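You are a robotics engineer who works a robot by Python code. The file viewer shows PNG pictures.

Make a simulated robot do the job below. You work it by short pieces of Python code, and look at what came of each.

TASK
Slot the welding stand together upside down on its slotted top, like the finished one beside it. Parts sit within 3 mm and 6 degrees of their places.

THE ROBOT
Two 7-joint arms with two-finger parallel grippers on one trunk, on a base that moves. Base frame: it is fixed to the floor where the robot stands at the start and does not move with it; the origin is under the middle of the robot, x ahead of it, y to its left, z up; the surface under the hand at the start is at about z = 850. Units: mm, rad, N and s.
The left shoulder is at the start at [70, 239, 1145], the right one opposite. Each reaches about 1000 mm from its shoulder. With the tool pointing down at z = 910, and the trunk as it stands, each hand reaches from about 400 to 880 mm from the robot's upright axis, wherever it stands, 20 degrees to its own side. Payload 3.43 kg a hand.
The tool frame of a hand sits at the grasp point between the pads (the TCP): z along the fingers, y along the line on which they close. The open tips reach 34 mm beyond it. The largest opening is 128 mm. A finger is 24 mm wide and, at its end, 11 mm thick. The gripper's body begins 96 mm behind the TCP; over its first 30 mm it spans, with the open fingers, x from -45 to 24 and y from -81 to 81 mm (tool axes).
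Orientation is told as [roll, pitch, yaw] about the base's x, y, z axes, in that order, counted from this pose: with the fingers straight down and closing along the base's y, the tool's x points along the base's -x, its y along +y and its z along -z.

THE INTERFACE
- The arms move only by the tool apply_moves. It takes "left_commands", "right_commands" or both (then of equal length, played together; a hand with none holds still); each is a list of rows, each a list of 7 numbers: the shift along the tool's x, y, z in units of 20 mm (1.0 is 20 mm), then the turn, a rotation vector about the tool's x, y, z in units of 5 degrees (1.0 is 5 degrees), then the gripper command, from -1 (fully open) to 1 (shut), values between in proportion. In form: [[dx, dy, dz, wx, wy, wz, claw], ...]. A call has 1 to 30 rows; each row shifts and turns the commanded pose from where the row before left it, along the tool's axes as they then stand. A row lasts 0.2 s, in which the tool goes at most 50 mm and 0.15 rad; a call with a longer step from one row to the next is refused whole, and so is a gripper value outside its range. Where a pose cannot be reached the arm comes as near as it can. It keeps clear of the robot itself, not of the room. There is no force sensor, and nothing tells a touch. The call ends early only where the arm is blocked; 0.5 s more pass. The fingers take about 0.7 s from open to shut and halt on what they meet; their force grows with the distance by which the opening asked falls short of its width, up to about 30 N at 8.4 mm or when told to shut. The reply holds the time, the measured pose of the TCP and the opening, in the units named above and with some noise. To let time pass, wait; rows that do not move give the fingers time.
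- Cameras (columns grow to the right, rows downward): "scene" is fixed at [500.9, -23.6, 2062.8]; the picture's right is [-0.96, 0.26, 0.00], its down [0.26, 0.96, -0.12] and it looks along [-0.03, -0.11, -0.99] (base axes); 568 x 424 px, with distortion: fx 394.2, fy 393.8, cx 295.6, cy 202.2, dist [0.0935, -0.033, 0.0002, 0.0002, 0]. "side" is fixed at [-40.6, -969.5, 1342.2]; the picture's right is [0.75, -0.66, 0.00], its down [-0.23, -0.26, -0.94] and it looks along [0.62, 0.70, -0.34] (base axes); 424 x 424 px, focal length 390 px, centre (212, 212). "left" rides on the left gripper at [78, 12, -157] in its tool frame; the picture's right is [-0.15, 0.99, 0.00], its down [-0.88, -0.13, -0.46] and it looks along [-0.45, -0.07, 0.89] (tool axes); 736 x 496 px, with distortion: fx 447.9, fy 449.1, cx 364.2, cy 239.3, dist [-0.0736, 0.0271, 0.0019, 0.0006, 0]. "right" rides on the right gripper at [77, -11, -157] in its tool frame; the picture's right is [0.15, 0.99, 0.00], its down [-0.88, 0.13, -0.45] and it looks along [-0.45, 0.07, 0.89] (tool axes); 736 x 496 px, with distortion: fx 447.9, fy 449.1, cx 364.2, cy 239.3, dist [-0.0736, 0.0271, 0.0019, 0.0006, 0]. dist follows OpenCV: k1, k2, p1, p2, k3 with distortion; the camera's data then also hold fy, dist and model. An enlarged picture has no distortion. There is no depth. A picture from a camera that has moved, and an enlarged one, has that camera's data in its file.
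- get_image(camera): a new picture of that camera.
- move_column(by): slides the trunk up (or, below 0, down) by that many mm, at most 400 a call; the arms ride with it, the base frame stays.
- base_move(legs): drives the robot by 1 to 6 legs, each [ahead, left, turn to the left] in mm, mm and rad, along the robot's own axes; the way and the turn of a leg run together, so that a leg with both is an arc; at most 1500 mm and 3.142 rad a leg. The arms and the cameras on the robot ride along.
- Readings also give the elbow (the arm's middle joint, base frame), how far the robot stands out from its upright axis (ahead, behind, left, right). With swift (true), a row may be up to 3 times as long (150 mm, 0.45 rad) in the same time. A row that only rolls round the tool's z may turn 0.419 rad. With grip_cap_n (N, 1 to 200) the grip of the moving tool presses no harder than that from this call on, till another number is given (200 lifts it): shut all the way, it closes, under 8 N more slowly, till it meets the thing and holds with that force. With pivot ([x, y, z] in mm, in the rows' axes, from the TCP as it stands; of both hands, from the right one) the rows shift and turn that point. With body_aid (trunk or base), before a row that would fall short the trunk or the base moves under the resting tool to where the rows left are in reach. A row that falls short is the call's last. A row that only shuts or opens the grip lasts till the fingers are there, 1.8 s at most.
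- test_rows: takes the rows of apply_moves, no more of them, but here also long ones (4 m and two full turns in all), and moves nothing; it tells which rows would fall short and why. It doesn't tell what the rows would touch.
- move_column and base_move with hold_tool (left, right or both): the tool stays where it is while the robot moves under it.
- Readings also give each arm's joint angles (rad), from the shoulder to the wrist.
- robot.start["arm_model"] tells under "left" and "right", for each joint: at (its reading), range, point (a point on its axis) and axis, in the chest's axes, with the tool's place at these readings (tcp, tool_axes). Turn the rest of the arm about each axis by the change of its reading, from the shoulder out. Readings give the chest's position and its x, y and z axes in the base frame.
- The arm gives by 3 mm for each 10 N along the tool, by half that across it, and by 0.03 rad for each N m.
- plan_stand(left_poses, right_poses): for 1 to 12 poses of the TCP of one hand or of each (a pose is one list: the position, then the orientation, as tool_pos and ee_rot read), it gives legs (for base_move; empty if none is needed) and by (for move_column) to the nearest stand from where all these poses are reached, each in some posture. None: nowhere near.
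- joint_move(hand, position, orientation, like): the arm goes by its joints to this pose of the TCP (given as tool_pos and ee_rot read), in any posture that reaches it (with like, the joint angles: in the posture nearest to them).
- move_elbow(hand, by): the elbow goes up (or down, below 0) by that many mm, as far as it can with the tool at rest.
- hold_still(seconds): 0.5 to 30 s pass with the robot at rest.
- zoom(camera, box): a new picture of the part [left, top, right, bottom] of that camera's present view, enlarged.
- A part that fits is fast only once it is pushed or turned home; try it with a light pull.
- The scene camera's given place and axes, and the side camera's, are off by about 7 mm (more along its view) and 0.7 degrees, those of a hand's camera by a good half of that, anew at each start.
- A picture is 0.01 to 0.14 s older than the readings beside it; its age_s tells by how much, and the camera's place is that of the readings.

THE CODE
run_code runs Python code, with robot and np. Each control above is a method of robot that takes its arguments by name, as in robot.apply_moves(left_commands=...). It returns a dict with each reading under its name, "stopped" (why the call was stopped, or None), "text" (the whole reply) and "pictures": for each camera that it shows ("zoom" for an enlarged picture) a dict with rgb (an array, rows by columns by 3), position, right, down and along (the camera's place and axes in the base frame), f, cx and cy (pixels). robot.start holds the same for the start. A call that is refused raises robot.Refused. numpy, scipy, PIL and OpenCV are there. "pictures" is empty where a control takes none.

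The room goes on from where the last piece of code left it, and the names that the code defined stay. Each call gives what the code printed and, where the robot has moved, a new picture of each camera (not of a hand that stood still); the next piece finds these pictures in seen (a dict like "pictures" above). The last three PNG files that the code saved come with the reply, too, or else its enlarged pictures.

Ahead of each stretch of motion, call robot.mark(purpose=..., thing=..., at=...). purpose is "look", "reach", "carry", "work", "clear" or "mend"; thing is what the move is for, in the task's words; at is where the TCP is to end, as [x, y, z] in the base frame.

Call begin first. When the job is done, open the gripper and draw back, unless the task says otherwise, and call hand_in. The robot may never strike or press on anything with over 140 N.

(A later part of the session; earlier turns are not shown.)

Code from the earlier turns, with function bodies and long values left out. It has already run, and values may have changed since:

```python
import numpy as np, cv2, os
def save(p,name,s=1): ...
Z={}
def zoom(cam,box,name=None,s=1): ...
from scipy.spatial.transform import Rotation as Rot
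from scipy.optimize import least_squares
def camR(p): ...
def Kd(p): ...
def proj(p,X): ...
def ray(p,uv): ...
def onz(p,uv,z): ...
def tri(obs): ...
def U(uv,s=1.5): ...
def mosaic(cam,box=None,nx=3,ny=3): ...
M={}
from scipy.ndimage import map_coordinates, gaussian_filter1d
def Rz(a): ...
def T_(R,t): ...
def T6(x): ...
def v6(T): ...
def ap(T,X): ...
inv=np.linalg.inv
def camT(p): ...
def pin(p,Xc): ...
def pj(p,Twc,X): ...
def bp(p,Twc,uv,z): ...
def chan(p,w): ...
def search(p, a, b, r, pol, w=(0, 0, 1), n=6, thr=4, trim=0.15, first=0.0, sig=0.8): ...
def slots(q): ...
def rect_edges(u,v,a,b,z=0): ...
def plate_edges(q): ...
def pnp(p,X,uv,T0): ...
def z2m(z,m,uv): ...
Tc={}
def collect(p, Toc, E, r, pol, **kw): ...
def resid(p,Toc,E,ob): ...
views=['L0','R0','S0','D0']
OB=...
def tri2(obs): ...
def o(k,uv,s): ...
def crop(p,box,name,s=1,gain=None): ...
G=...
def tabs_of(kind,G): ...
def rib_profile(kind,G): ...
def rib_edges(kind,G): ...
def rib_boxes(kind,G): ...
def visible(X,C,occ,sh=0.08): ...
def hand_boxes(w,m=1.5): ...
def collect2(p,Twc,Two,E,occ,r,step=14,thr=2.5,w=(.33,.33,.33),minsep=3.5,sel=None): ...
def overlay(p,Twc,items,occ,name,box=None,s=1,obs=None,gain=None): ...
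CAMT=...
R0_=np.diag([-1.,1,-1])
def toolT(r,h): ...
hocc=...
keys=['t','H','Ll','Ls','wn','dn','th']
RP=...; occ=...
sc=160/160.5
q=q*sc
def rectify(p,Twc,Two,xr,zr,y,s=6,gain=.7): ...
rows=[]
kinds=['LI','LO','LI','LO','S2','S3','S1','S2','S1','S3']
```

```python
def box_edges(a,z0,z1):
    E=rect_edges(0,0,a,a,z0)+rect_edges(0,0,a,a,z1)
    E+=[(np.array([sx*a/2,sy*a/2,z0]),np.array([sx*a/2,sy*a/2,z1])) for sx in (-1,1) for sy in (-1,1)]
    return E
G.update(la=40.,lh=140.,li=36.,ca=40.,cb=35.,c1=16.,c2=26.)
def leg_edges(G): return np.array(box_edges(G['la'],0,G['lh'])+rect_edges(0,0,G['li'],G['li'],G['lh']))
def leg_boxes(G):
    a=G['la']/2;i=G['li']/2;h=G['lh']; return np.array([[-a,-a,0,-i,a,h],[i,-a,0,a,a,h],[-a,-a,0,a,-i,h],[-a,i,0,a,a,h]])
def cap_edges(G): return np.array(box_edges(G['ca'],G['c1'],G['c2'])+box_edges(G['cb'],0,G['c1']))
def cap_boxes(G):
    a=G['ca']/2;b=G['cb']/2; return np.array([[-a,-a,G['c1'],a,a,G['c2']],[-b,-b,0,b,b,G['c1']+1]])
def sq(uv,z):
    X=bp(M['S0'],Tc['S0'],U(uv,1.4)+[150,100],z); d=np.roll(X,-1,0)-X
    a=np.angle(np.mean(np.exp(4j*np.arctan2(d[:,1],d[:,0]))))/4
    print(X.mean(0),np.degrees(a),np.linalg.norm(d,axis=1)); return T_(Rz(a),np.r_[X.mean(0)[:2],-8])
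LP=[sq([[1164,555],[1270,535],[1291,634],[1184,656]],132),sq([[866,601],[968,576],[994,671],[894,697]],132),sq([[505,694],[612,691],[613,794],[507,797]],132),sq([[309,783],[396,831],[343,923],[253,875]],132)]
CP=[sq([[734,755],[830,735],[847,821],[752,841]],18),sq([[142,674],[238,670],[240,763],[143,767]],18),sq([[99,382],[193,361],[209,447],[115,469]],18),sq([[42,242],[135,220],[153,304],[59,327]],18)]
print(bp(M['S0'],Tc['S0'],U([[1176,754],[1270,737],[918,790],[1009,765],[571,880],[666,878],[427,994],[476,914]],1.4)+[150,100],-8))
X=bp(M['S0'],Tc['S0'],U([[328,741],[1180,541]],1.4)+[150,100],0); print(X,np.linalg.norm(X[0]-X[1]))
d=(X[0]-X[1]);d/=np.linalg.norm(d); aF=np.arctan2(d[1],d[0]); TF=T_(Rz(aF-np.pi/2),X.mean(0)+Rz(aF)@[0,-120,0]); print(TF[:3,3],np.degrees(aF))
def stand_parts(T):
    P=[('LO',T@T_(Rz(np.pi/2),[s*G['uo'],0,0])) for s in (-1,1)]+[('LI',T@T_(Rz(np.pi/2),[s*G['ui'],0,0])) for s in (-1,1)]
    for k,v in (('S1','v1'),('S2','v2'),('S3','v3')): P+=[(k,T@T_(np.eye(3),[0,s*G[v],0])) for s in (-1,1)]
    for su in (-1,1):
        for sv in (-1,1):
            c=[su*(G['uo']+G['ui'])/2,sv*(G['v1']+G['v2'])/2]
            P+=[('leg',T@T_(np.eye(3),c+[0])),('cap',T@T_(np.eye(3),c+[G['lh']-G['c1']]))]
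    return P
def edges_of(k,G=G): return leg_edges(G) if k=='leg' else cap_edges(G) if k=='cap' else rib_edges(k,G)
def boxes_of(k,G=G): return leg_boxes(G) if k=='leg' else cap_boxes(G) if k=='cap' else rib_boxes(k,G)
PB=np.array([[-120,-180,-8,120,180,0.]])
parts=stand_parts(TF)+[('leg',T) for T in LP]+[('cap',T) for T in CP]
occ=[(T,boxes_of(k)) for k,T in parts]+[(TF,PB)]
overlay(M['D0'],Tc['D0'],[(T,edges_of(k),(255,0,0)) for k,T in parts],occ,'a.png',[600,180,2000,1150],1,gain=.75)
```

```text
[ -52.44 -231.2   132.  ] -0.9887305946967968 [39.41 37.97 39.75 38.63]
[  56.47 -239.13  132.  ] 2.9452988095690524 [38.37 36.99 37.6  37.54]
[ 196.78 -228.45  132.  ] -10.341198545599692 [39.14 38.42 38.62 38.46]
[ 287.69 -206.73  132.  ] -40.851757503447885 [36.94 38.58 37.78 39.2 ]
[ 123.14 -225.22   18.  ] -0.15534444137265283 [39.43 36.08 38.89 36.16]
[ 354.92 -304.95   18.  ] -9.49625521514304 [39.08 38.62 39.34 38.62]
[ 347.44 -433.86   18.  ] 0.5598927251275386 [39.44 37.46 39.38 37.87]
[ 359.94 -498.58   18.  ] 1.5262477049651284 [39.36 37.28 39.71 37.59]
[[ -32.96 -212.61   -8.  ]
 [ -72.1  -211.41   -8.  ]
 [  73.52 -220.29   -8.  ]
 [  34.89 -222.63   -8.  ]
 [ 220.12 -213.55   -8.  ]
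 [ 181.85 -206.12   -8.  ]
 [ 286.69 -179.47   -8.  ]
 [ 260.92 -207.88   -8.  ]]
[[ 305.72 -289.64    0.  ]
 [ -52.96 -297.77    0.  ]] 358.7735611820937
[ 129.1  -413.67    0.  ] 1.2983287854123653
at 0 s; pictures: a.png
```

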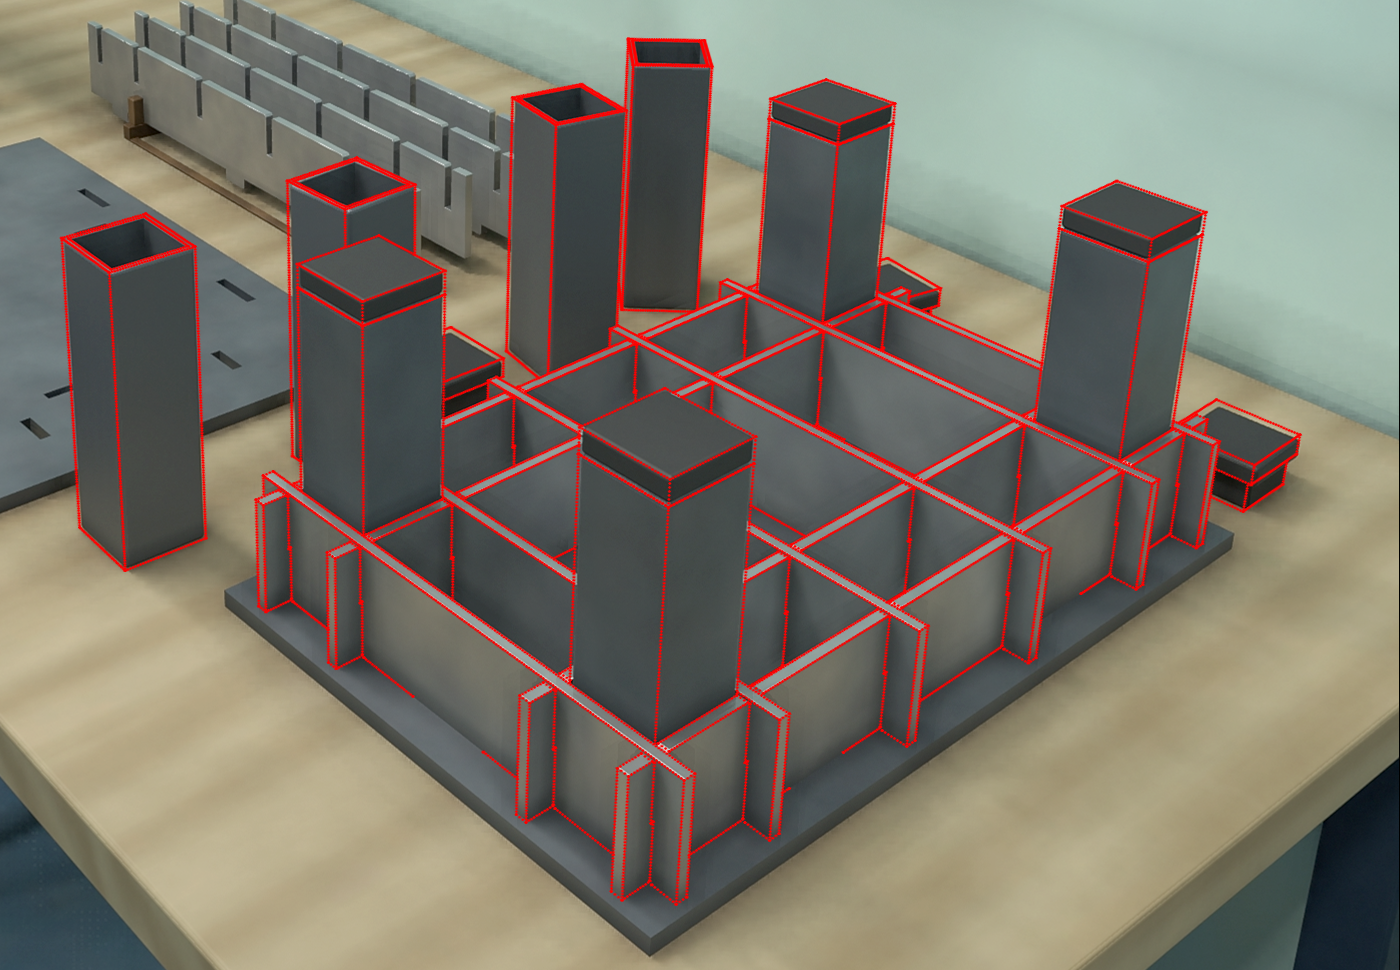

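```python
def P3(x): return T_(Rz(x[2]),[x[0],x[1],0])
G.update(c1=14.,c2=24.)
keys=['la','lh','li','ca','cb','c1','c2']
for r_ in (6,4,3):
    parts=[('leg',T) for T in LP]+[('cap',T) for T in CP]+stand_parts(TF)
    occ=[(T,boxes_of(k)) for k,T in parts]+[(TF,PB)]
    OB3={(k,i):collect2(M[k],Tc[k],T,edges_of(kd),occ+hocc[k],r_) for k in ('R0','S0','D0') for i,(kd,T) in enumerate(parts) if i<18}
    OB3={k:v for k,v in OB3.items() if len(v)}
    def f(x):
        g=dict(G); g.update(zip(keys,x[:7])); Es={kd:edges_of(kd,g) for kd in set(k for k,_ in parts)}
        D=TF@P3(x[31:34])@inv(TF)
        Ts=[parts[i][1]@P3(x[7+3*i:10+3*i]) for i in range(8)]+[D@parts[i][1] for i in range(8,18)]
        return np.concatenate([resid(M[k],inv(Ts[i])@Tc[k],Es[parts[i][0]],ob) for (k,i),ob in OB3.items()])
    r=least_squares(f,np.r_[[G[k] for k in keys],np.zeros(27)],loss='cauchy',f_scale=1,x_scale=np.r_[np.ones(7),np.tile([1,1,.02],9)],max_nfev=20)
    G.update(zip(keys,r.x[:7])); LP=[LP[i]@P3(r.x[7+3*i:10+3*i]) for i in range(4)]; CP=[CP[i]@P3(r.x[19+3*i:22+3*i]) for i in range(4)]; TF=TF@P3(r.x[31:34])
    print(r.x[:7],np.median(np.abs(r.fun)))
Tp=T_(Rz(np.radians(-3.73)),[432.9,-117.6,859])
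for T in LP+CP+[TF]: print(T[:3,3],np.degrees(v6(T)[5]).round(1),'base',ap(Tp,T[:3,3]))
def pose(u,v,z,yaw): 
    return list(ap(Tp,[u,v,z]))+[0,0,np.radians(yaw-3.73)]
def ps(name,l=None,r=None):
    kw={}
    if l: kw['left_poses']=[[float(a) for a in x] for x in l]
    if r: kw['right_poses']=[[float(a) for a in x] for x in r]
    try: o_=robot.plan_stand(**kw); print(name,o_['text'])
    except Exception as e: print(name,'ERR',e)
ps('left long',l=[pose(u,v,z,90) for u,v in [(186,50),(294,50),(-100,0),(100,0)] for z in (50,130)])
ps('right long',r=[pose(u,v,z,-90) for u,v in [(186,50),(294,50),(-100,0),(100,0)] for z in (50,130)])
ps('left short',l=[pose(u,v,z,0) for u,v in [(10,270),(10,450),(0,-160),(0,160)] for z in (50,130)])
ps('right legs',r=[pose(u,v,z,0) for u,v in [(-52,-231),(288,-207),(-77,137),(77,137),(-77,-137)] for z in (110,190)])
ps('right caps',r=[pose(u,v,40,0) for u,v in [(123,-225),(355,-305),(347,-434),(360,-499)]]+[pose(u,v,z,0) for u,v in [(-77,137),(77,137),(-77,-137)] for z in (170,220)])
```

```text
[ 38.89 139.94  35.11  39.13  32.95  14.52  23.37] 0.26809650151606057
[ 38.83 140.12  35.03  39.06  33.03  14.55  23.28] 0.25603658376654814
[ 38.8  140.1   35.04  39.01  33.15  14.49  23.29] 0.2481525265061464
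[ -52.4  -231.25   -8.  ] -1.0 base [ 365.57 -344.95  851.  ]
[  56.07 -240.5    -8.  ] 5.4 base [ 473.21 -361.24  851.  ]
[ 197.2  -228.59   -8.  ] -10.5 base [ 614.81 -358.53  851.  ]
[ 287.9  -206.56   -8.  ] -41.4 base [ 706.75 -342.45  851.  ]
[ 123.65 -224.72   -8.  ] 0.8 base [ 541.67 -349.89  851.  ]
[ 355.95 -305.56   -8.  ] -9.7 base [ 768.22 -445.67  851.  ]
[ 348.27 -435.12   -8.  ] 1.9 base [ 752.13 -574.46  851.  ]
[ 360.78 -499.83   -8.  ] 3.3 base [ 760.4  -639.84  851.  ]
[ 129.45 -413.32    0.  ] -88.7 base [ 535.19 -538.47  859.  ]
left long legs: [[75.0, 0.0, 0.0], [0.0, 0.0, -0.262]]
by: 0.0
right long legs: [[150.0, -75.0, 0.0]]
by: 300.0
left short legs: [[75.0, 0.0, 0.0]]
by: 0.0
right legs legs: [[75.0, -75.0, 0.0]]
by: -200.0
right caps legs: [[0.0, -225.0, 0.0], [0.0, 0.0, 0.524]]
by: -100.0
at 0 s; pictures: scene, side
```

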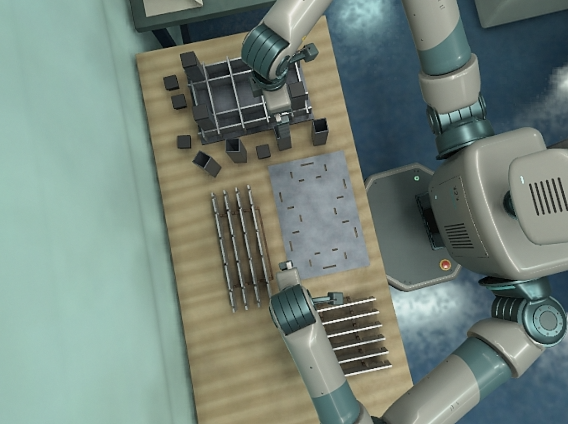

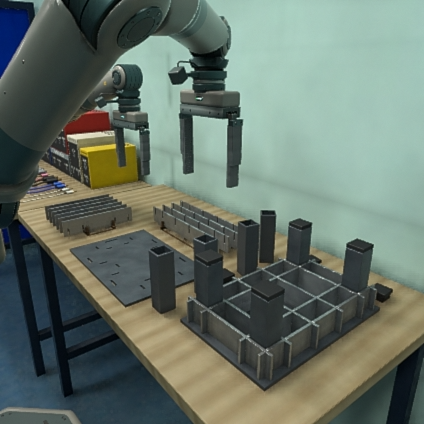

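```python
ST={'r':robot.start}
def TT(u,v,z,yaw,Tp_=None):
    return (Tp if Tp_ is None else Tp_)@T_(Rz(np.radians(yaw))@R0_,[u,v,z])
def rows_between(Ts,claw):
    rows=[]
    for i in range(1,len(Ts)):
        d=v6(inv(Ts[i-1])@Ts[i]); rows.append([float(a) for a in np.r_[d[:3]/20,np.degrees(d[3:])/5,claw[i-1] if np.ndim(claw) else claw]])
    return rows
def test(h,Ts,T0=None):
    T0=toolT(ST['r'],h) if T0 is None else T0
    try: o_=robot.test_rows(**{h+'_commands':rows_between([T0]+Ts,0.)}); print(h,o_['text'])
    except Exception as e: print('ERR',e)
test('left',[TT(186,50,130,90),TT(186,50,50,90),TT(186,50,130,90),TT(-54,0,130,90),TT(-54,0,50,90)])
test('left',[TT(294,50,130,90),TT(294,50,50,90),TT(294,50,130,90),TT(-100,0,130,90),TT(-100,0,50,90)])
test('right',[TT(186,50,130,-90),TT(186,50,50,-90),TT(186,50,130,-90),TT(-54,0,130,-90),TT(-54,0,50,-90)])
test('right',[TT(294,50,130,-90),TT(294,50,50,-90),TT(294,50,130,-90),TT(-100,0,130,-90),TT(-100,0,50,-90)])
test('left',[TT(10,450,130,0),TT(10,450,50,0),TT(10,450,130,0),TT(0,-160,130,0),TT(0,-160,50,0)])
test('right',[TT(288,-207,200,0),TT(288,-207,110,0),TT(288,-207,200,0),TT(-77,137,200,0),TT(-77,137,110,0)])
test('right',[TT(361,-500,230,0),TT(361,-500,40,0),TT(361,-500,230,0),TT(-77,-137,230,0),TT(-77,-137,170,0)])
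```

```text
left every row is in reach
left every row is in reach
right right hand would fall short: row 1, 2, 3, 4, 5 (row 1: joint 1, 2 at its end (1 is at the shoulder); short by 92.0 mm and 0.401 rad; another posture of the arm reaches the last pose; with body_aid the robot looks for a place from which the rows are in reach)
right right hand would fall short: row 1, 2, 3, 4, 5 (row 1: joint 1, 2 at its end (1 is at the shoulder); short by 152.0 mm and 0.593 rad; the last pose is in reach with the trunk moved by -100.0 mm; with body_aid the robot looks for a place from which the rows are in reach)
left left hand would fall short: row 4, 5 (row 4: the arm would meet the other arm; short by 9.0 mm and 0.0 rad; another posture of the arm reaches the last pose; with body_aid the robot looks for a place from which the rows are in reach)
right right hand would fall short: row 4, 5 (row 4: joint 1, 2 at its end (1 is at the shoulder); short by 191.0 mm and 0.0 rad; another posture of the arm reaches the last pose; with body_aid the robot looks for a place from which the rows are in reach)
right right hand would fall short: row 1, 2, 3, 4, 5 (row 1: joint 1, 7 at its end (1 is at the shoulder); short by 124.0 mm and 0.017 rad; the last pose is in reach with the trunk moved by -50.0 mm; with body_aid the robot looks for a place from which the rows are in reach)
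at 0 s; pictures: scene, side
```

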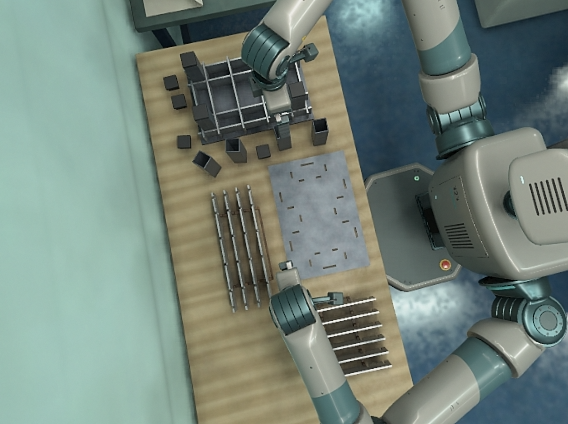

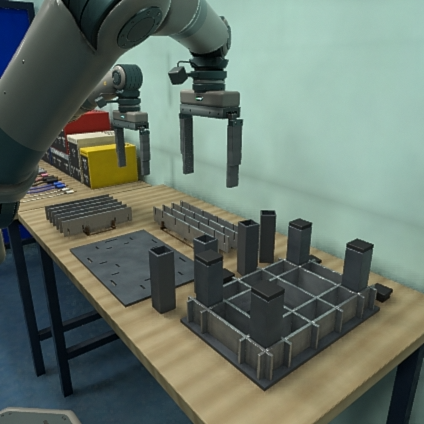

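```python
from scipy.spatial.transform import Slerp
def claw(w): return float(np.clip(1-w/64.,-1,1))
def path(T0,Ws,vmax=210.,acc=500.,blend=25.,vend=None,dend=0.,vstart=None,dstart=0.,wmax=0.70):
    # smooth path through waypoints, corners rounded; returns poses per 0.2 s row and the way fraction
    Ts=[T0]+list(Ws); P=np.array([T[:3,3] for T in Ts]); sl=Slerp(np.arange(len(Ts)),Rot.from_matrix([T[:3,:3] for T in Ts]))
    n=len(P); pts=[];par=[]; Ln=np.maximum(np.linalg.norm(np.diff(P,axis=0),axis=1),1e-6)
    bl=np.broadcast_to(blend,(max(n-2,0),))
    fin=[0]+[min(bl[i-1]/Ln[i-1],.5 if i>1 else .95) for i in range(1,n-1)]+[0]; fout=[0]+[min(bl[i-1]/Ln[i],.5 if i<n-2 else .95) for i in range(1,n-1)]+[0]
    for i in range(n-1):
        for f in np.linspace(fout[i],1-fin[i+1],60,endpoint=(i==n-2)): pts.append(P[i]+(P[i+1]-P[i])*f); par.append(i+f)
        if i<n-2:
            A=P[i+1]+(P[i]-P[i+1])*fin[i+1];B=P[i+1]+(P[i+2]-P[i+1])*fout[i+1]
            for t in np.linspace(0,1,40,endpoint=False):
                pts.append((1-t)**2*A+2*t*(1-t)*P[i+1]+t*t*B); par.append((1-t)**2*(i+1-fin[i+1])+2*t*(1-t)*(i+1)+t*t*(i+1+fout[i+1]))
    pts=np.array(pts);par=np.clip(par,0,n-1); R=sl(par)
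    dl=np.linalg.norm(np.diff(pts,axis=0),axis=1); da=(R[:-1].inv()*R[1:]).magnitude()
    ds=np.maximum(np.maximum(dl,da*vmax/wmax),1e-9); s=np.r_[0,np.cumsum(ds)]; S=s[-1]
    sg=np.linspace(0,S,800); v=np.minimum(vmax,np.minimum(np.sqrt(2*acc*sg),np.sqrt(2*acc*(S-sg))))
    if vend: v=np.minimum(v,np.sqrt(vend**2+2*acc*np.maximum(0,S-dend-sg)))
    if vstart: v=np.minimum(v,np.sqrt(vstart**2+2*acc*np.maximum(0,sg-dstart)))
    t=np.r_[0,np.cumsum(np.diff(sg)/np.maximum((v[1:]+v[:-1])/2,1e-6))]; N=max(1,int(np.ceil(t[-1]/.2)))
    sk=np.interp(np.linspace(0,t[-1],N+1)[1:],t,sg); pk=np.interp(sk,s,par)
    out=[T_(sl(float(np.clip(b,0,n-1))).as_matrix(),[np.interp(a,s,pts[:,j]) for j in range(3)]) for a,b in zip(sk,pk)]
    out[-1]=Ts[-1].copy()
    return out,pk
CMD={h:toolT(robot.start,h) for h in ('left','right')}
for h in CMD: CMD[h][:3,:3]=R0_
CL={'left':-1.,'right':-1.}
LOG=[]
def inP(T,Tp_=None):
    X=inv(Tp if Tp_ is None else Tp_)@T; return np.r_[X[:3,3],Rot.from_matrix(X[:3,:3]@R0_.T).as_euler('xyz',degrees=True)]
def report(r,hs):
    ST['r']=r
    for h in hs:
        m=toolT(r,h); print(h,'t',r['time_s'],'cmd',inP(CMD[h]),'meas-cmd',inP(m)-inP(CMD[h]),'w',r[h+'_width'],'stopped',r['stopped'])
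def play(plans,check=True,**kw):
    # plans: {hand:(poses,claws)}
    N=max(len(v[0]) for v in plans.values()); rows={}
    for h,(Ts,cl) in plans.items():
        cl=list(np.broadcast_to(cl,(len(Ts),))); Ts=list(Ts)+[Ts[-1]]*(N-len(Ts)); cl=cl+[cl[-1]]*(N-len(cl)); plans[h]=(Ts,cl)
        rows[h+'_commands']=rows_between([CMD[h]]+Ts,cl)
    assert N<=30,N
    if check:
        tx=robot.test_rows(**rows)['text']
        if 'fall short' in tx: raise RuntimeError(tx)
    r=robot.apply_moves(**rows,**kw)
    for h,(Ts,cl) in plans.items(): CMD[h]=Ts[-1].copy(); CL[h]=float(cl[-1])
    LOG.append(({h:CMD[h].copy() for h in CMD},{k:v for k,v in r.items() if k!='pictures'},{k:{a:b for a,b in v.items() if a!='rgb'} for k,v in r['pictures'].items()}))
    report(r,plans.keys())
    if r['stopped'] or 'short' in r['text']: print(r['text'])
    return r
def go(h,Ws,w=None,wspan=(0,.7),check=True,**kw):
    Ts,pk=path(CMD[h],Ws,**kw); N=len(Ts)
    f=np.clip(((np.arange(N)+1)/N-wspan[0])/(wspan[1]-wspan[0]),0,1)
    cl=CL[h]+((claw(w) if w is not None else CL[h])-CL[h])*f
    return play({h:(Ts,cl)},check)
def mark(purpose,thing,T): robot.mark(purpose=purpose,thing=thing,at=[float(a) for a in T[:3,3]])
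W=TT(186.05,50,100,90)
mark('reach','first long rib',TT(186.05,50,52,90))
Ts,pk=path(CMD['left'],[TT(186.05,50,140,88),W],blend=40); print(len(Ts)); print(np.array([inP(T) for T in Ts]))
r=go('left',[TT(186.05,50,140,88),W],w=20,blend=40)
print(r['text'])
```

```text
14
[[105.16 190.09 224.7    0.     0.     5.58]
 [110.59 180.68 219.01   0.     0.    11.11]
 [118.3  167.34 210.94   0.     0.    18.97]
 [126.04 153.93 202.84   0.     0.    26.85]
 [133.78 140.53 194.74   0.     0.    34.74]
 [141.52 127.13 186.63   0.     0.    42.62]
 [149.26 113.72 178.53   0.     0.    50.51]
 [157.   100.32 170.42   0.     0.    58.39]
 [164.73  86.92 162.32   0.     0.    66.28]
 [171.69  74.87 154.66   0.     0.    74.17]
 [175.76  67.83 148.62   0.     0.    82.05]
 [181.1   58.57 136.73   0.     0.    88.3 ]
 [185.86  50.33 109.65   0.     0.    89.52]
 [186.05  50.   100.     0.     0.    90.  ]]
left t 4.2 cmd [186.05  50.   100.     0.     0.    90.  ] meas-cmd [-1.76  0.8   1.9  -0.11 -0.11 -0.15] w 19.7 stopped None
time_s: 4.2
left_tool_pos: [620.1, -78.9, 960.9]
left_ee_rot: [-0.002, -0.002, 1.503]
left_width: 19.7
left_joint angles: [1.714, 0.073, -1.635, 1.384, -1.428, 1.545, -0.332]
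left_elbow: [496.3, 236.8, 1203.4]
right_tool_pos: [470.3, -373.1, 1160.4]
right_ee_rot: [0.001, 0.001, 0.0]
right_width: 128.2
right_joint angles: [-0.276, 2.3, 0.515, 1.946, -0.871, 1.442, -2.519]
right_elbow: [178.5, -549.7, 1421.0]
left joints allow a turn about the tool's z of: [2.618, -3.84]
trunk travel left (down, up): [-625.0, 315.0]
robot x, y, heading: [-0.4, -0.8, -0.001]
stands out: [687.0, 299.0, 310.0, 639.0]
chest position: [6.1, -1.1, 1143.5]
chest axes: [[1.0, 0.0, -0.0038], [0.0, 1.0, 0.0017], [0.0038, -0.0017, 1.0]]
at 4 s; pictures: scene, left, side
```

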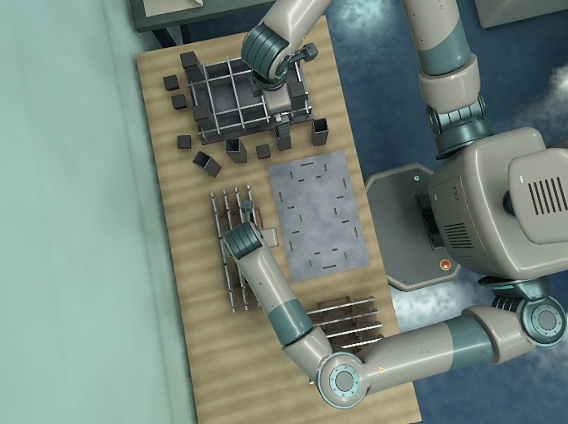

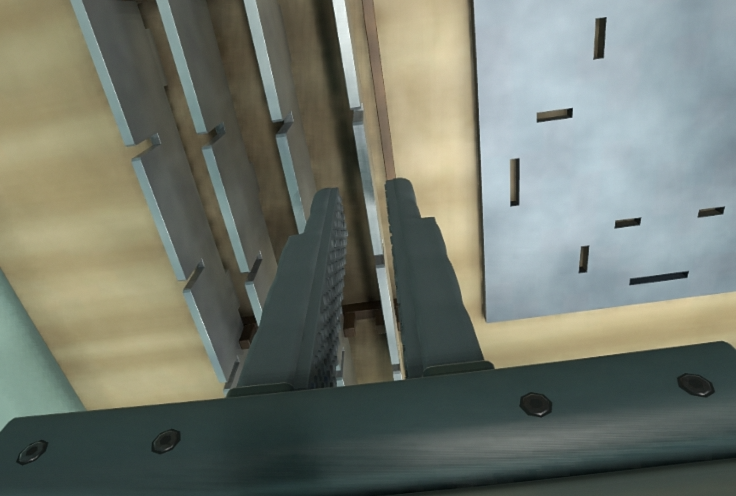

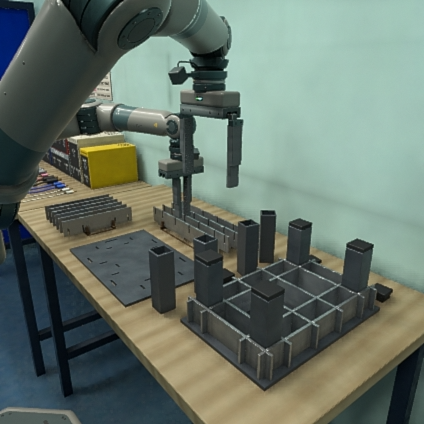

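```python
PE=plate_edges(q)
I4=np.eye(4)
OBJ={('rib',i):[kinds[i],RP[i]] for i in range(10)}
OBJ.update({('leg',i):['leg',LP[i]] for i in range(4)}); OBJ.update({('cap',i):['cap',CP[i]] for i in range(4)})
def occs(skip=()): return [(T,boxes_of(k)) for n,(k,T) in OBJ.items() if n not in skip]+[(I4,PB)]
def collect_plate(p,T,occ,r):
    ob=collect(p,T,PE,r,1,first=-0.4,thr=3)
    if len(ob)==0: return ob
    X=bp(p,T,ob[:,1:],0.02); k=visible(X,T[:3,3],[(a,b+np.array([-.6,-.6,0,.6,.6,0])) for a,b in occ if b is not PB])
    return ob[k]
def locate(p,T0,use,extra=(),radii=(25,12,6,3,3),plate=True,verbose=True):
    T=T0.copy(); occ=occs()+list(extra)
    for r_ in radii:
        obp=collect_plate(p,T,occ,r_) if plate else np.zeros((0,3))
        obs={n:collect2(p,T,OBJ[n][1],edges_of(OBJ[n][0]),occ,r_) for n in use}; obs={k:v for k,v in obs.items() if len(v)}
        Es={n:edges_of(OBJ[n][0]) for n in obs}
        def f(x):
            C=T@T6(x); return np.concatenate(([resid(p,C,PE,obp)] if len(obp) else [])+[resid(p,inv(OBJ[n][1])@C,Es[n],ob) for n,ob in obs.items()]+[x/np.r_[30,30,30,.1,.1,.1]])
        s=least_squares(f,np.zeros(6),loss='cauchy',f_scale=max(.5,r_/4),x_scale=[1,1,1,.004,.004,.004]); T=T@T6(s.x)
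    if verbose: print('n',len(obp),len(s.fun),'med',np.median(np.abs(s.fun)).round(2))
    return T
M['L1']=p=mosaic('left',[0,0,736,400],3,2)
T0=inv(Tp)@camT(p); print(np.round(inv(toolT(r,'left'))@camT(p),4)[:3].tolist())
hb=[(T0@inv(CAMT['left']),hand_boxes(20,5))]
Tc['L1']=T=locate(p,T0,[('rib',i) for i in range(4)],hb)
print(T[:3,3],T0[:3,3],np.degrees(v6(inv(T0)@T)[3:]))
FE=np.array([[[sx*12,s*10,34],[sx*12,s*10,-90]] for s in(-1,1) for sx in (-1,1)]+[[[-12,s*10,34],[12,s*10,34]] for s in (-1,1)]+[[[12,s*10,34],[12,s*21,34]] for s in (-1,1)],float)
overlay(p,T,[(OBJ['rib',i][1],edges_of(kinds[i]),(255,0,0)) for i in range(4)]+[(I4,PE,(255,0,0)),(T@inv(CAMT['left']),FE,(255,255,0))],occs(),'a.png',[300,0,1900,1200],1,gain=.8)
```

```text
[[-0.1453, -0.8807, -0.4509, 80.4707], [0.9894, -0.1294, -0.066, 11.4431], [-0.0002, -0.4557, 0.8902, -155.6845]]
n 172 767 med 0.18
[175.54 -29.39 255.52] [172.31 -29.95 257.4 ] [ 0.   -0.17  0.06]
at 4 s; pictures: a.png
```

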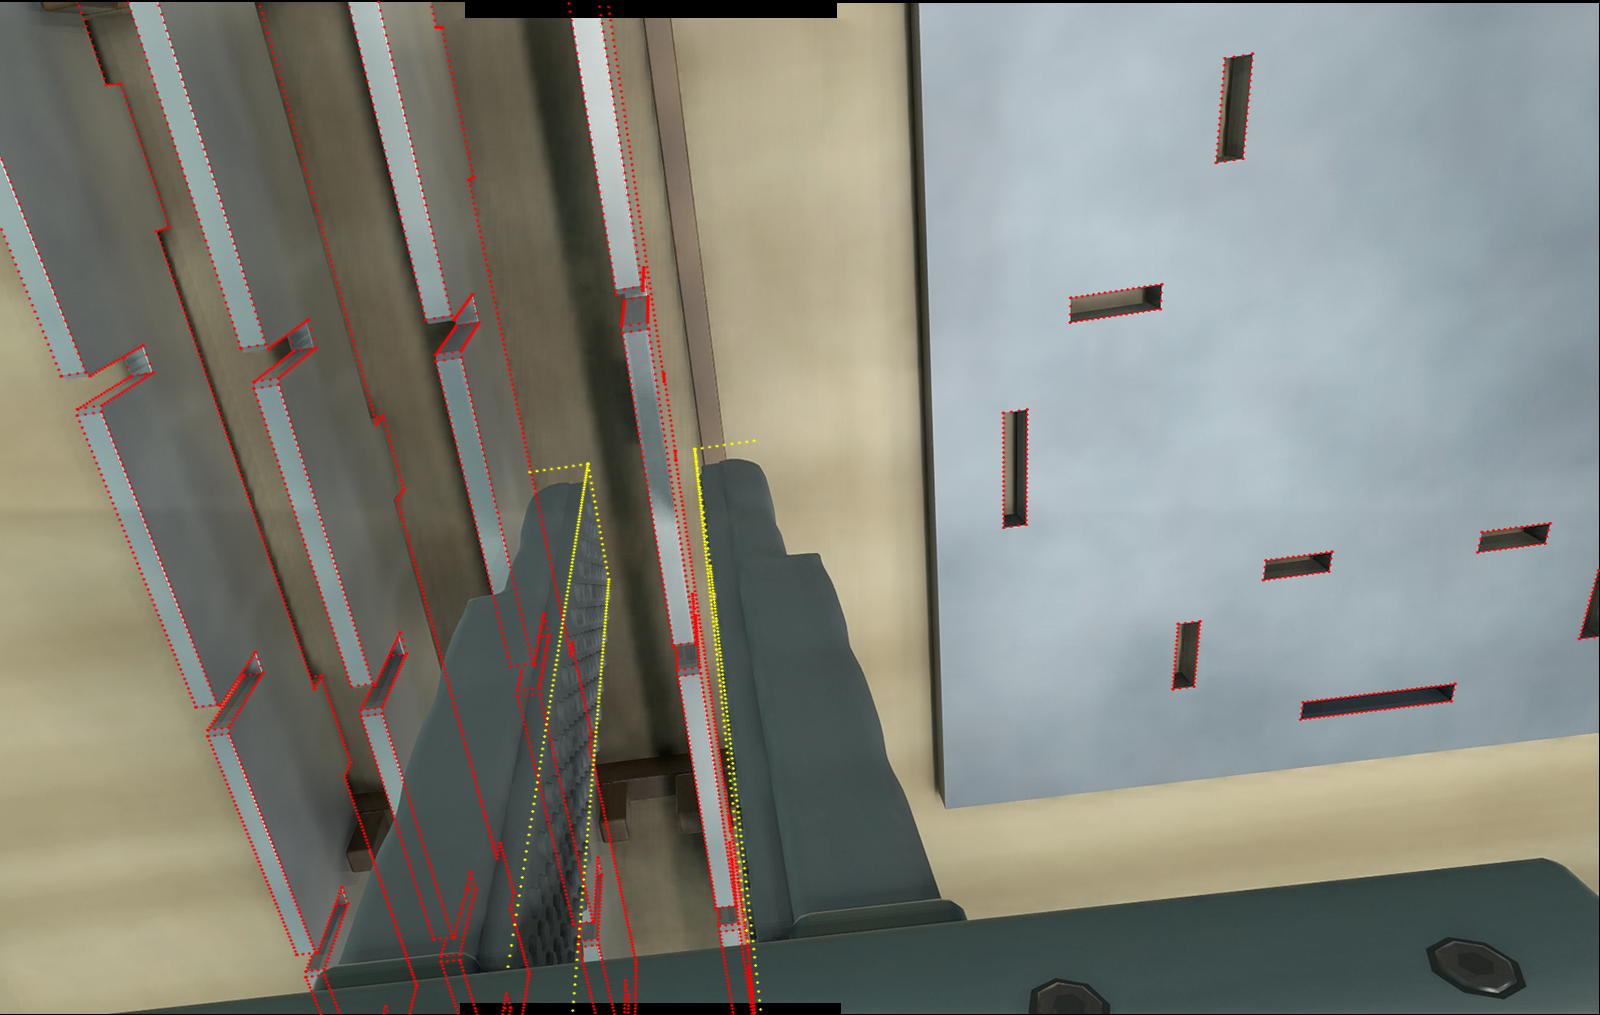

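```python
CAMT['left'][:3,3]=[78,11.6,-157]
u_,_,vt=np.linalg.svd(CAMT['left'][:3,:3]); CAMT['left'][:3,:3]=u_@vt
u_,_,vt=np.linalg.svd(CAMT['right'][:3,:3]); CAMT['right'][:3,:3]=u_@vt
Tt=Tc['L1']@inv(CAMT['left']); print('vision tool',inP(Tp@Tt),'cmd',inP(CMD['left']))
def T_from(p6): return Tp@T_(Rot.from_euler('xyz',p6[3:],degrees=True).as_matrix()@R0_,p6[:3])
bias=inP(Tp@Tt)-inP(CMD['left']); print(bias)
def grip(h,Ws,**kw):
    Ts,pk=path(CMD[h],Ws,**kw); cl=[CL[h]]*len(Ts)
    return play({h:(Ts+[Ts[-1]],cl+[1.])})
b=bias.copy(); b[3:5]=0
r=grip('left',[T_from(np.array([186.05,50,52,0,0,90])-b)],vmax=120,acc=300)
```

```text
vision tool [187.83  48.91  98.72  -0.1   -0.13  89.7 ] cmd [186.05  50.   100.     0.     0.    90.  ]
[ 1.78 -1.09 -1.28 -0.1  -0.13 -0.3 ]
left t 5.8 cmd [184.27  51.09  53.28   0.     0.    90.3 ] meas-cmd [-0.96  0.84  0.52  0.23  0.   -0.06] w 4.8 stopped None
at 6 s; pictures: scene, left, side
```

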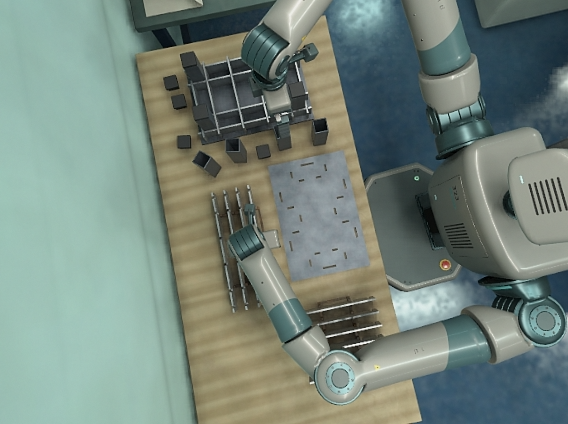

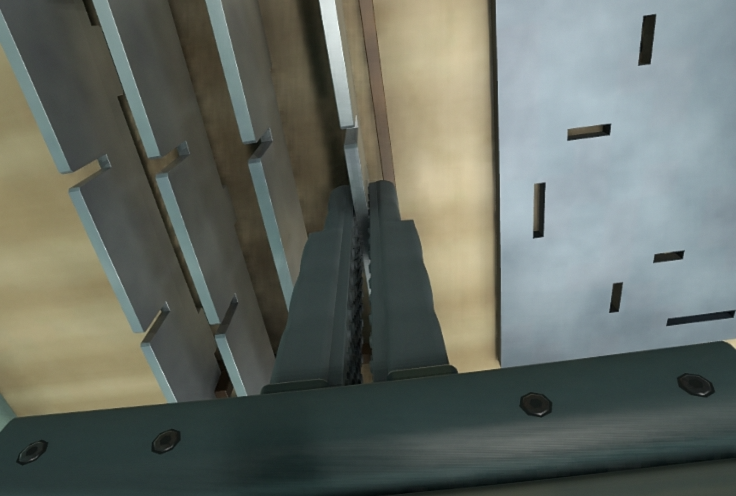

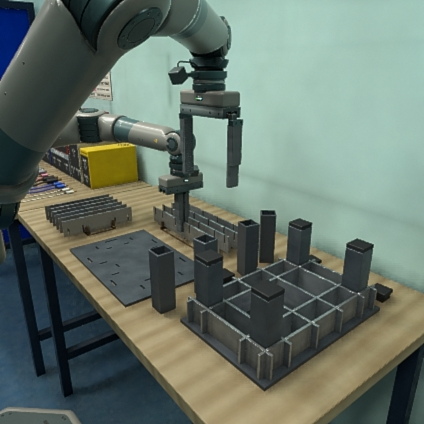

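```python
g0=inP(CMD['left'])
def sh(p6,du=0,dv=0,dz=0): return T_from(np.array(p6)+[du,dv,dz,0,0,0])
du,dv=-G['ui']-RP[0][0,3],-RP[0][1,3]
mark('carry','first long rib',sh(g0,du,dv,-2))
r=go('left',[sh(g0,0,0,52),sh(g0,du,dv,45),sh(g0,du,dv,11)],blend=[24,25],vstart=70,dstart=15)
M['L2']=mosaic('left',[130,0,736,400],3,2)
M['R2']=mosaic('right',[430,0,736,200],2,2)
M['S2']=mosaic('scene',[265,145,375,290],2,2)
M['D2']=mosaic('side',[60,190,200,310],2,2)
save(M['R2'],'a.png',.8); save(M['D2'],'b.png',1)
```

```text
left t 8.6 cmd [-55.47   1.05  64.28   0.     0.    90.3 ] meas-cmd [-2.76  0.66  1.22  0.23 -0.06  0.06] w 4.9 stopped None
at 9 s; pictures: scene, left, side, a.png, b.png
```

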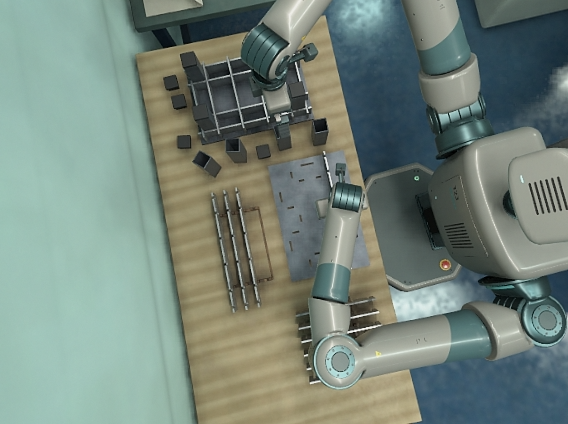

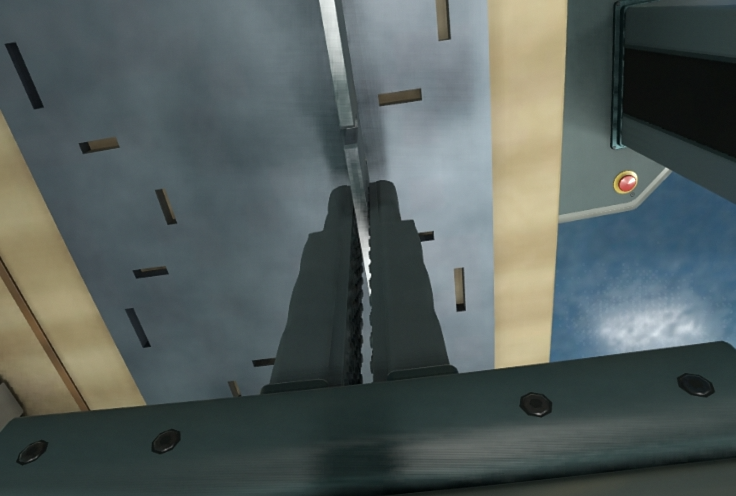

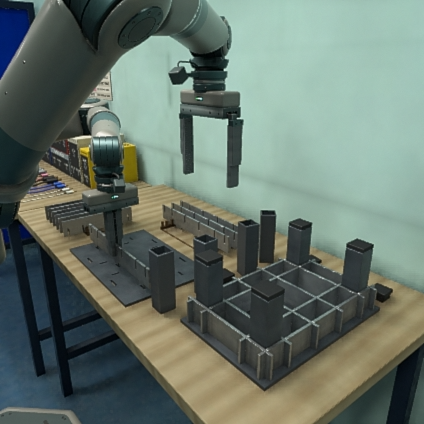

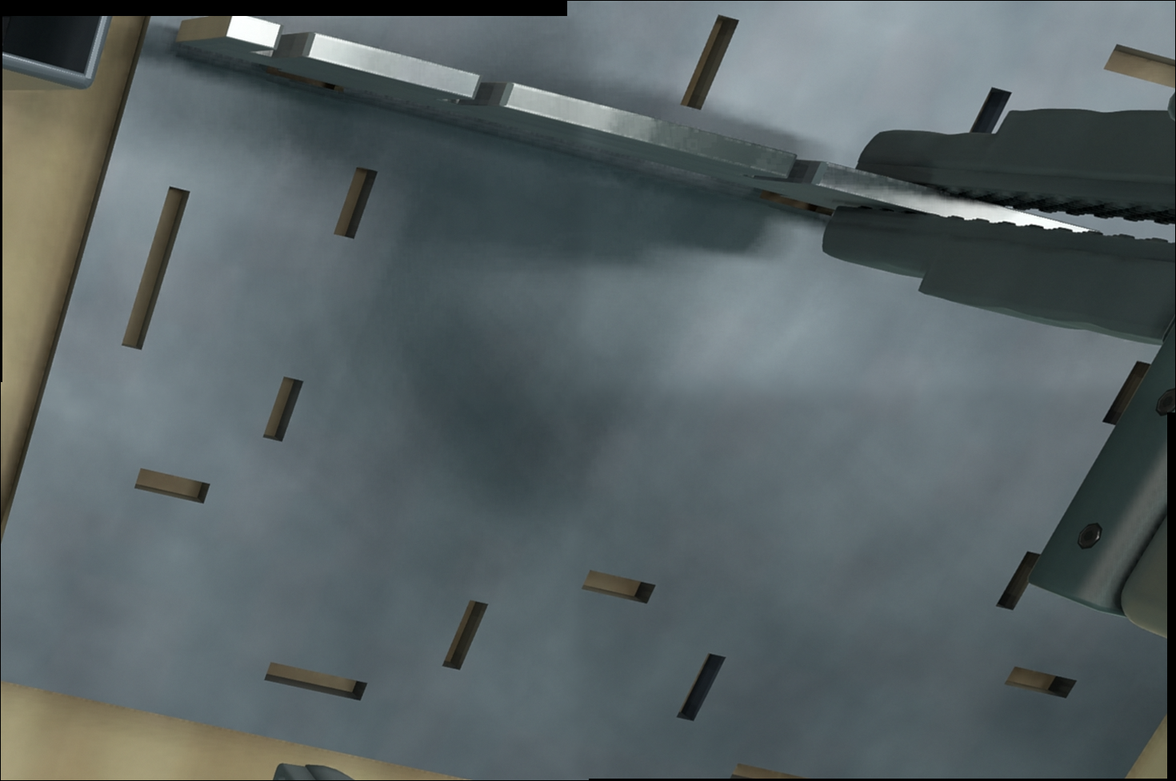

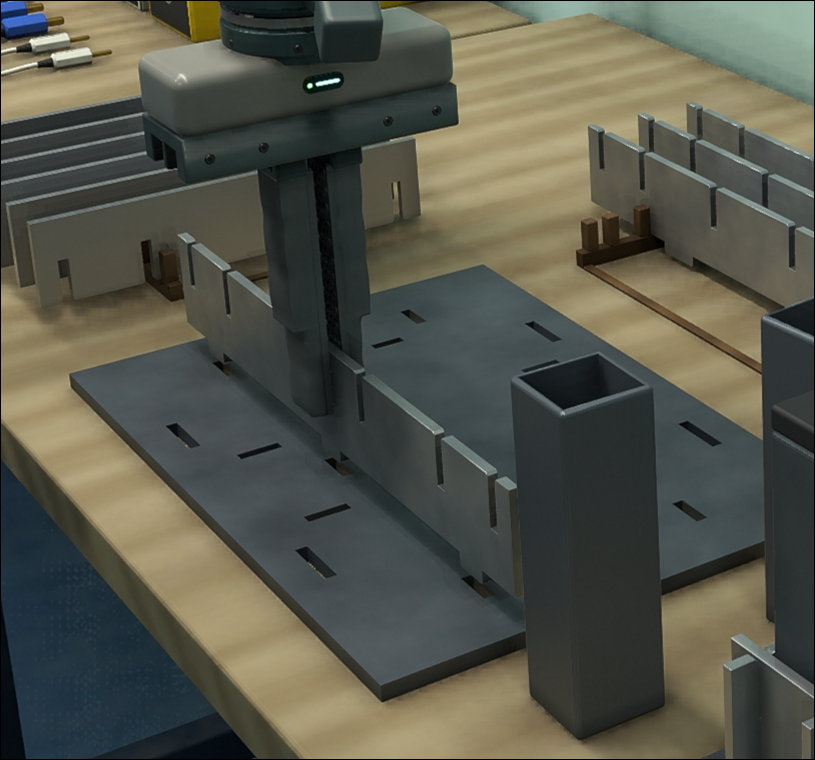

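```python
def hand_occ(Tt,w,m=2.):
    h=w/2
    B=np.array([[-12-m,h,-100,12+m,h+12+m,34+m],[-12-m,-h-12-m,-100,12+m,-h,34+m],[-13-m,h,-100,13+m,h+19+m,3],[-13-m,-h-19-m,-100,13+m,-h,3],[-14-m,h,-100,14+m,h+25+m,-45],[-14-m,-h-25-m,-100,14+m,-h,-45],[-28,-84,-150,26,84,-94],[-50,-50,-290,50,50,-150]],float)
    return (Tt,B)
def joint(pics,T0s,free,fixed=(),extra=(),radii=(12,6,4,3,2.5),prior=None,verbose=True,camprior=None):
    # pics: names in M ; T0s initial camera poses ; free: objects whose poses are fitted
    Ts={k:T0s[k].copy() for k in pics}; P0={n:OBJ[n][1].copy() for n in free}; names=list(free)+list(fixed); Es={n:edges_of(OBJ[n][0]) for n in names}
    for r_ in radii:
        occ=occs()+list(extra)
        obp={k:collect_plate(M[k],Ts[k],occ,r_) for k in pics}
        obs={(k,n):collect2(M[k],Ts[k],OBJ[n][1],Es[n],occ,r_) for k in pics for n in names}; obs={k:v for k,v in obs.items() if len(v)}
        nf=len(free)
        def unpack(x): return {**{n:OBJ[n][1] for n in fixed},**{n:OBJ[n][1]@T6(x[6*i:6*i+6]) for i,n in enumerate(free)}},{k:Ts[k]@T6(x[6*(nf+j):6*(nf+j)+6]) for j,k in enumerate(pics)}
        def f(x):
            O,C=unpack(x); R=[resid(M[k],C[k],PE,obp[k]) for k in pics if len(obp[k])]+[resid(M[k],inv(O[n])@C[k],Es[n],ob) for (k,n),ob in obs.items()]
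            for n in free: R.append(v6(inv(P0[n])@O[n])/(np.r_[20,20,20,.05,.05,.05] if prior is None else prior))
            for k in pics:
                sg=np.r_[.1,.1,.1,1e-3,1e-3,2e-4] if M[k]['cam'] in('scene','side') else np.r_[20,20,20,.05,.05,.05]
                R.append(v6(inv(T0s[k])@C[k])/sg)
            return np.concatenate(R)
        s=least_squares(f,np.zeros(6*(nf+len(pics))),loss='cauchy',f_scale=max(.5,r_/5),x_scale=np.tile([1,1,1,.004,.004,.004],nf+len(pics)),max_nfev=25)
        O,C=unpack(s.x); Ts=C
        for n in free: OBJ[n][1]=O[n]
    if verbose:
        for k in pics:
            a=[resid(M[k],inv(OBJ[n][1])@Ts[k],Es[n],obs[k,n]) for n in free if (k,n) in obs]; a=np.concatenate(a) if a else np.zeros(1)
            b=resid(M[k],Ts[k],PE,obp[k]) if len(obp[k]) else np.zeros(1)
            print(' ',k,'plate',len(b),np.median(np.abs(b)).round(2),'obj',len(a),np.median(np.abs(a)).round(2),end=';')
        print()
    Tc.update(Ts); return s
def e6(T): return np.r_[T[:3,3],Rot.from_matrix(T[:3,:3]).as_euler('xyz',degrees=True)]
def err(T,Tg): 
    D=T[:3,:3]@Tg[:3,:3].T; return np.r_[T[:3,3]-Tg[:3,3],np.degrees(Rot.from_matrix(D).as_rotvec())]
n=('rib',0); Tg=T_(Rz(np.pi/2),[-G['ui'],0,0]); OBJ[n][1]=T_(Rz(np.pi/2),[-G['ui'],0,13])
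Tt0=inv(Tp)@T_from(inP(CMD['left'])+bias)
Tc['L2']=locate(M['L2'],Tt0@CAMT['left'],[],[hand_occ(Tt0,5,5)])
Tt=Tc['L2']@inv(CAMT['left']); print('tool',inP(Tp@Tt)-inP(CMD['left']))
Tc['R2']=locate(M['R2'],Tc['R0'],[],[hand_occ(Tt,5,5)])
Tc['S2']=Tc['S0'];Tc['D2']=Tc['D0']
s=joint(['L2','R2','S2','D2'],Tc,[n],extra=[hand_occ(Tt,5)])
print('err',err(OBJ[n][1],Tg)); Tsave=OBJ[n][1].copy()
for ks in (['L2','D2'],['R2','D2'],['S2','D2'],['L2','R2']):
    Tb=dict(Tc); s=joint(ks,Tc,[n],extra=[hand_occ(Tt,5)],radii=(3,2.5),verbose=False); print(ks,err(OBJ[n][1],Tg)); OBJ[n][1]=Tsave.copy(); Tc.update(Tb)
print('rib in tool',e6(inv(Tc['L2']@inv(CAMT['left']))@OBJ[n][1]))
occ=occs()+[hand_occ(Tt,5)]
overlay(M['D2'],Tc['D2'],[(OBJ[n][1],edges_of('LI'),(255,0,0)),(I4,PE,(255,255,0))],occ,'a.png',[150,200,560,650],2.2,gain=.7)
overlay(M['L2'],Tc['L2'],[(OBJ[n][1],edges_of('LI'),(255,0,0)),(I4,PE,(255,255,0))],occ,'b.png',[400,0,1100,1000],1,gain=.7)
```

```text
n 126 132 med 0.12
tool [ 1.39  0.64 -1.65  0.14  0.01 -0.24]
n 227 233 med 0.06
  L2 plate 126 0.13 obj 116 0.33;  R2 plate 236 0.05 obj 181 0.36;  S2 plate 280 0.08 obj 35 0.36;  D2 plate 276 0.16 obj 123 0.14;
err [-0.76 -0.   13.32  0.06  0.12  0.18]
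['L2', 'D2'] [-0.77 -0.1  13.38  0.05  0.07  0.17]
['R2', 'D2'] [-0.75  0.02 13.35  0.06  0.11  0.17]
['S2', 'D2'] [-0.62  0.23 13.22  0.07  0.07  0.19]
['L2', 'R2'] [-0.79  0.2  12.63  0.05  0.09  0.17]
rib in tool [  1.66   0.28  49.53 179.87   0.05 179.9 ]
at 9 s; pictures: a.png, b.png
```

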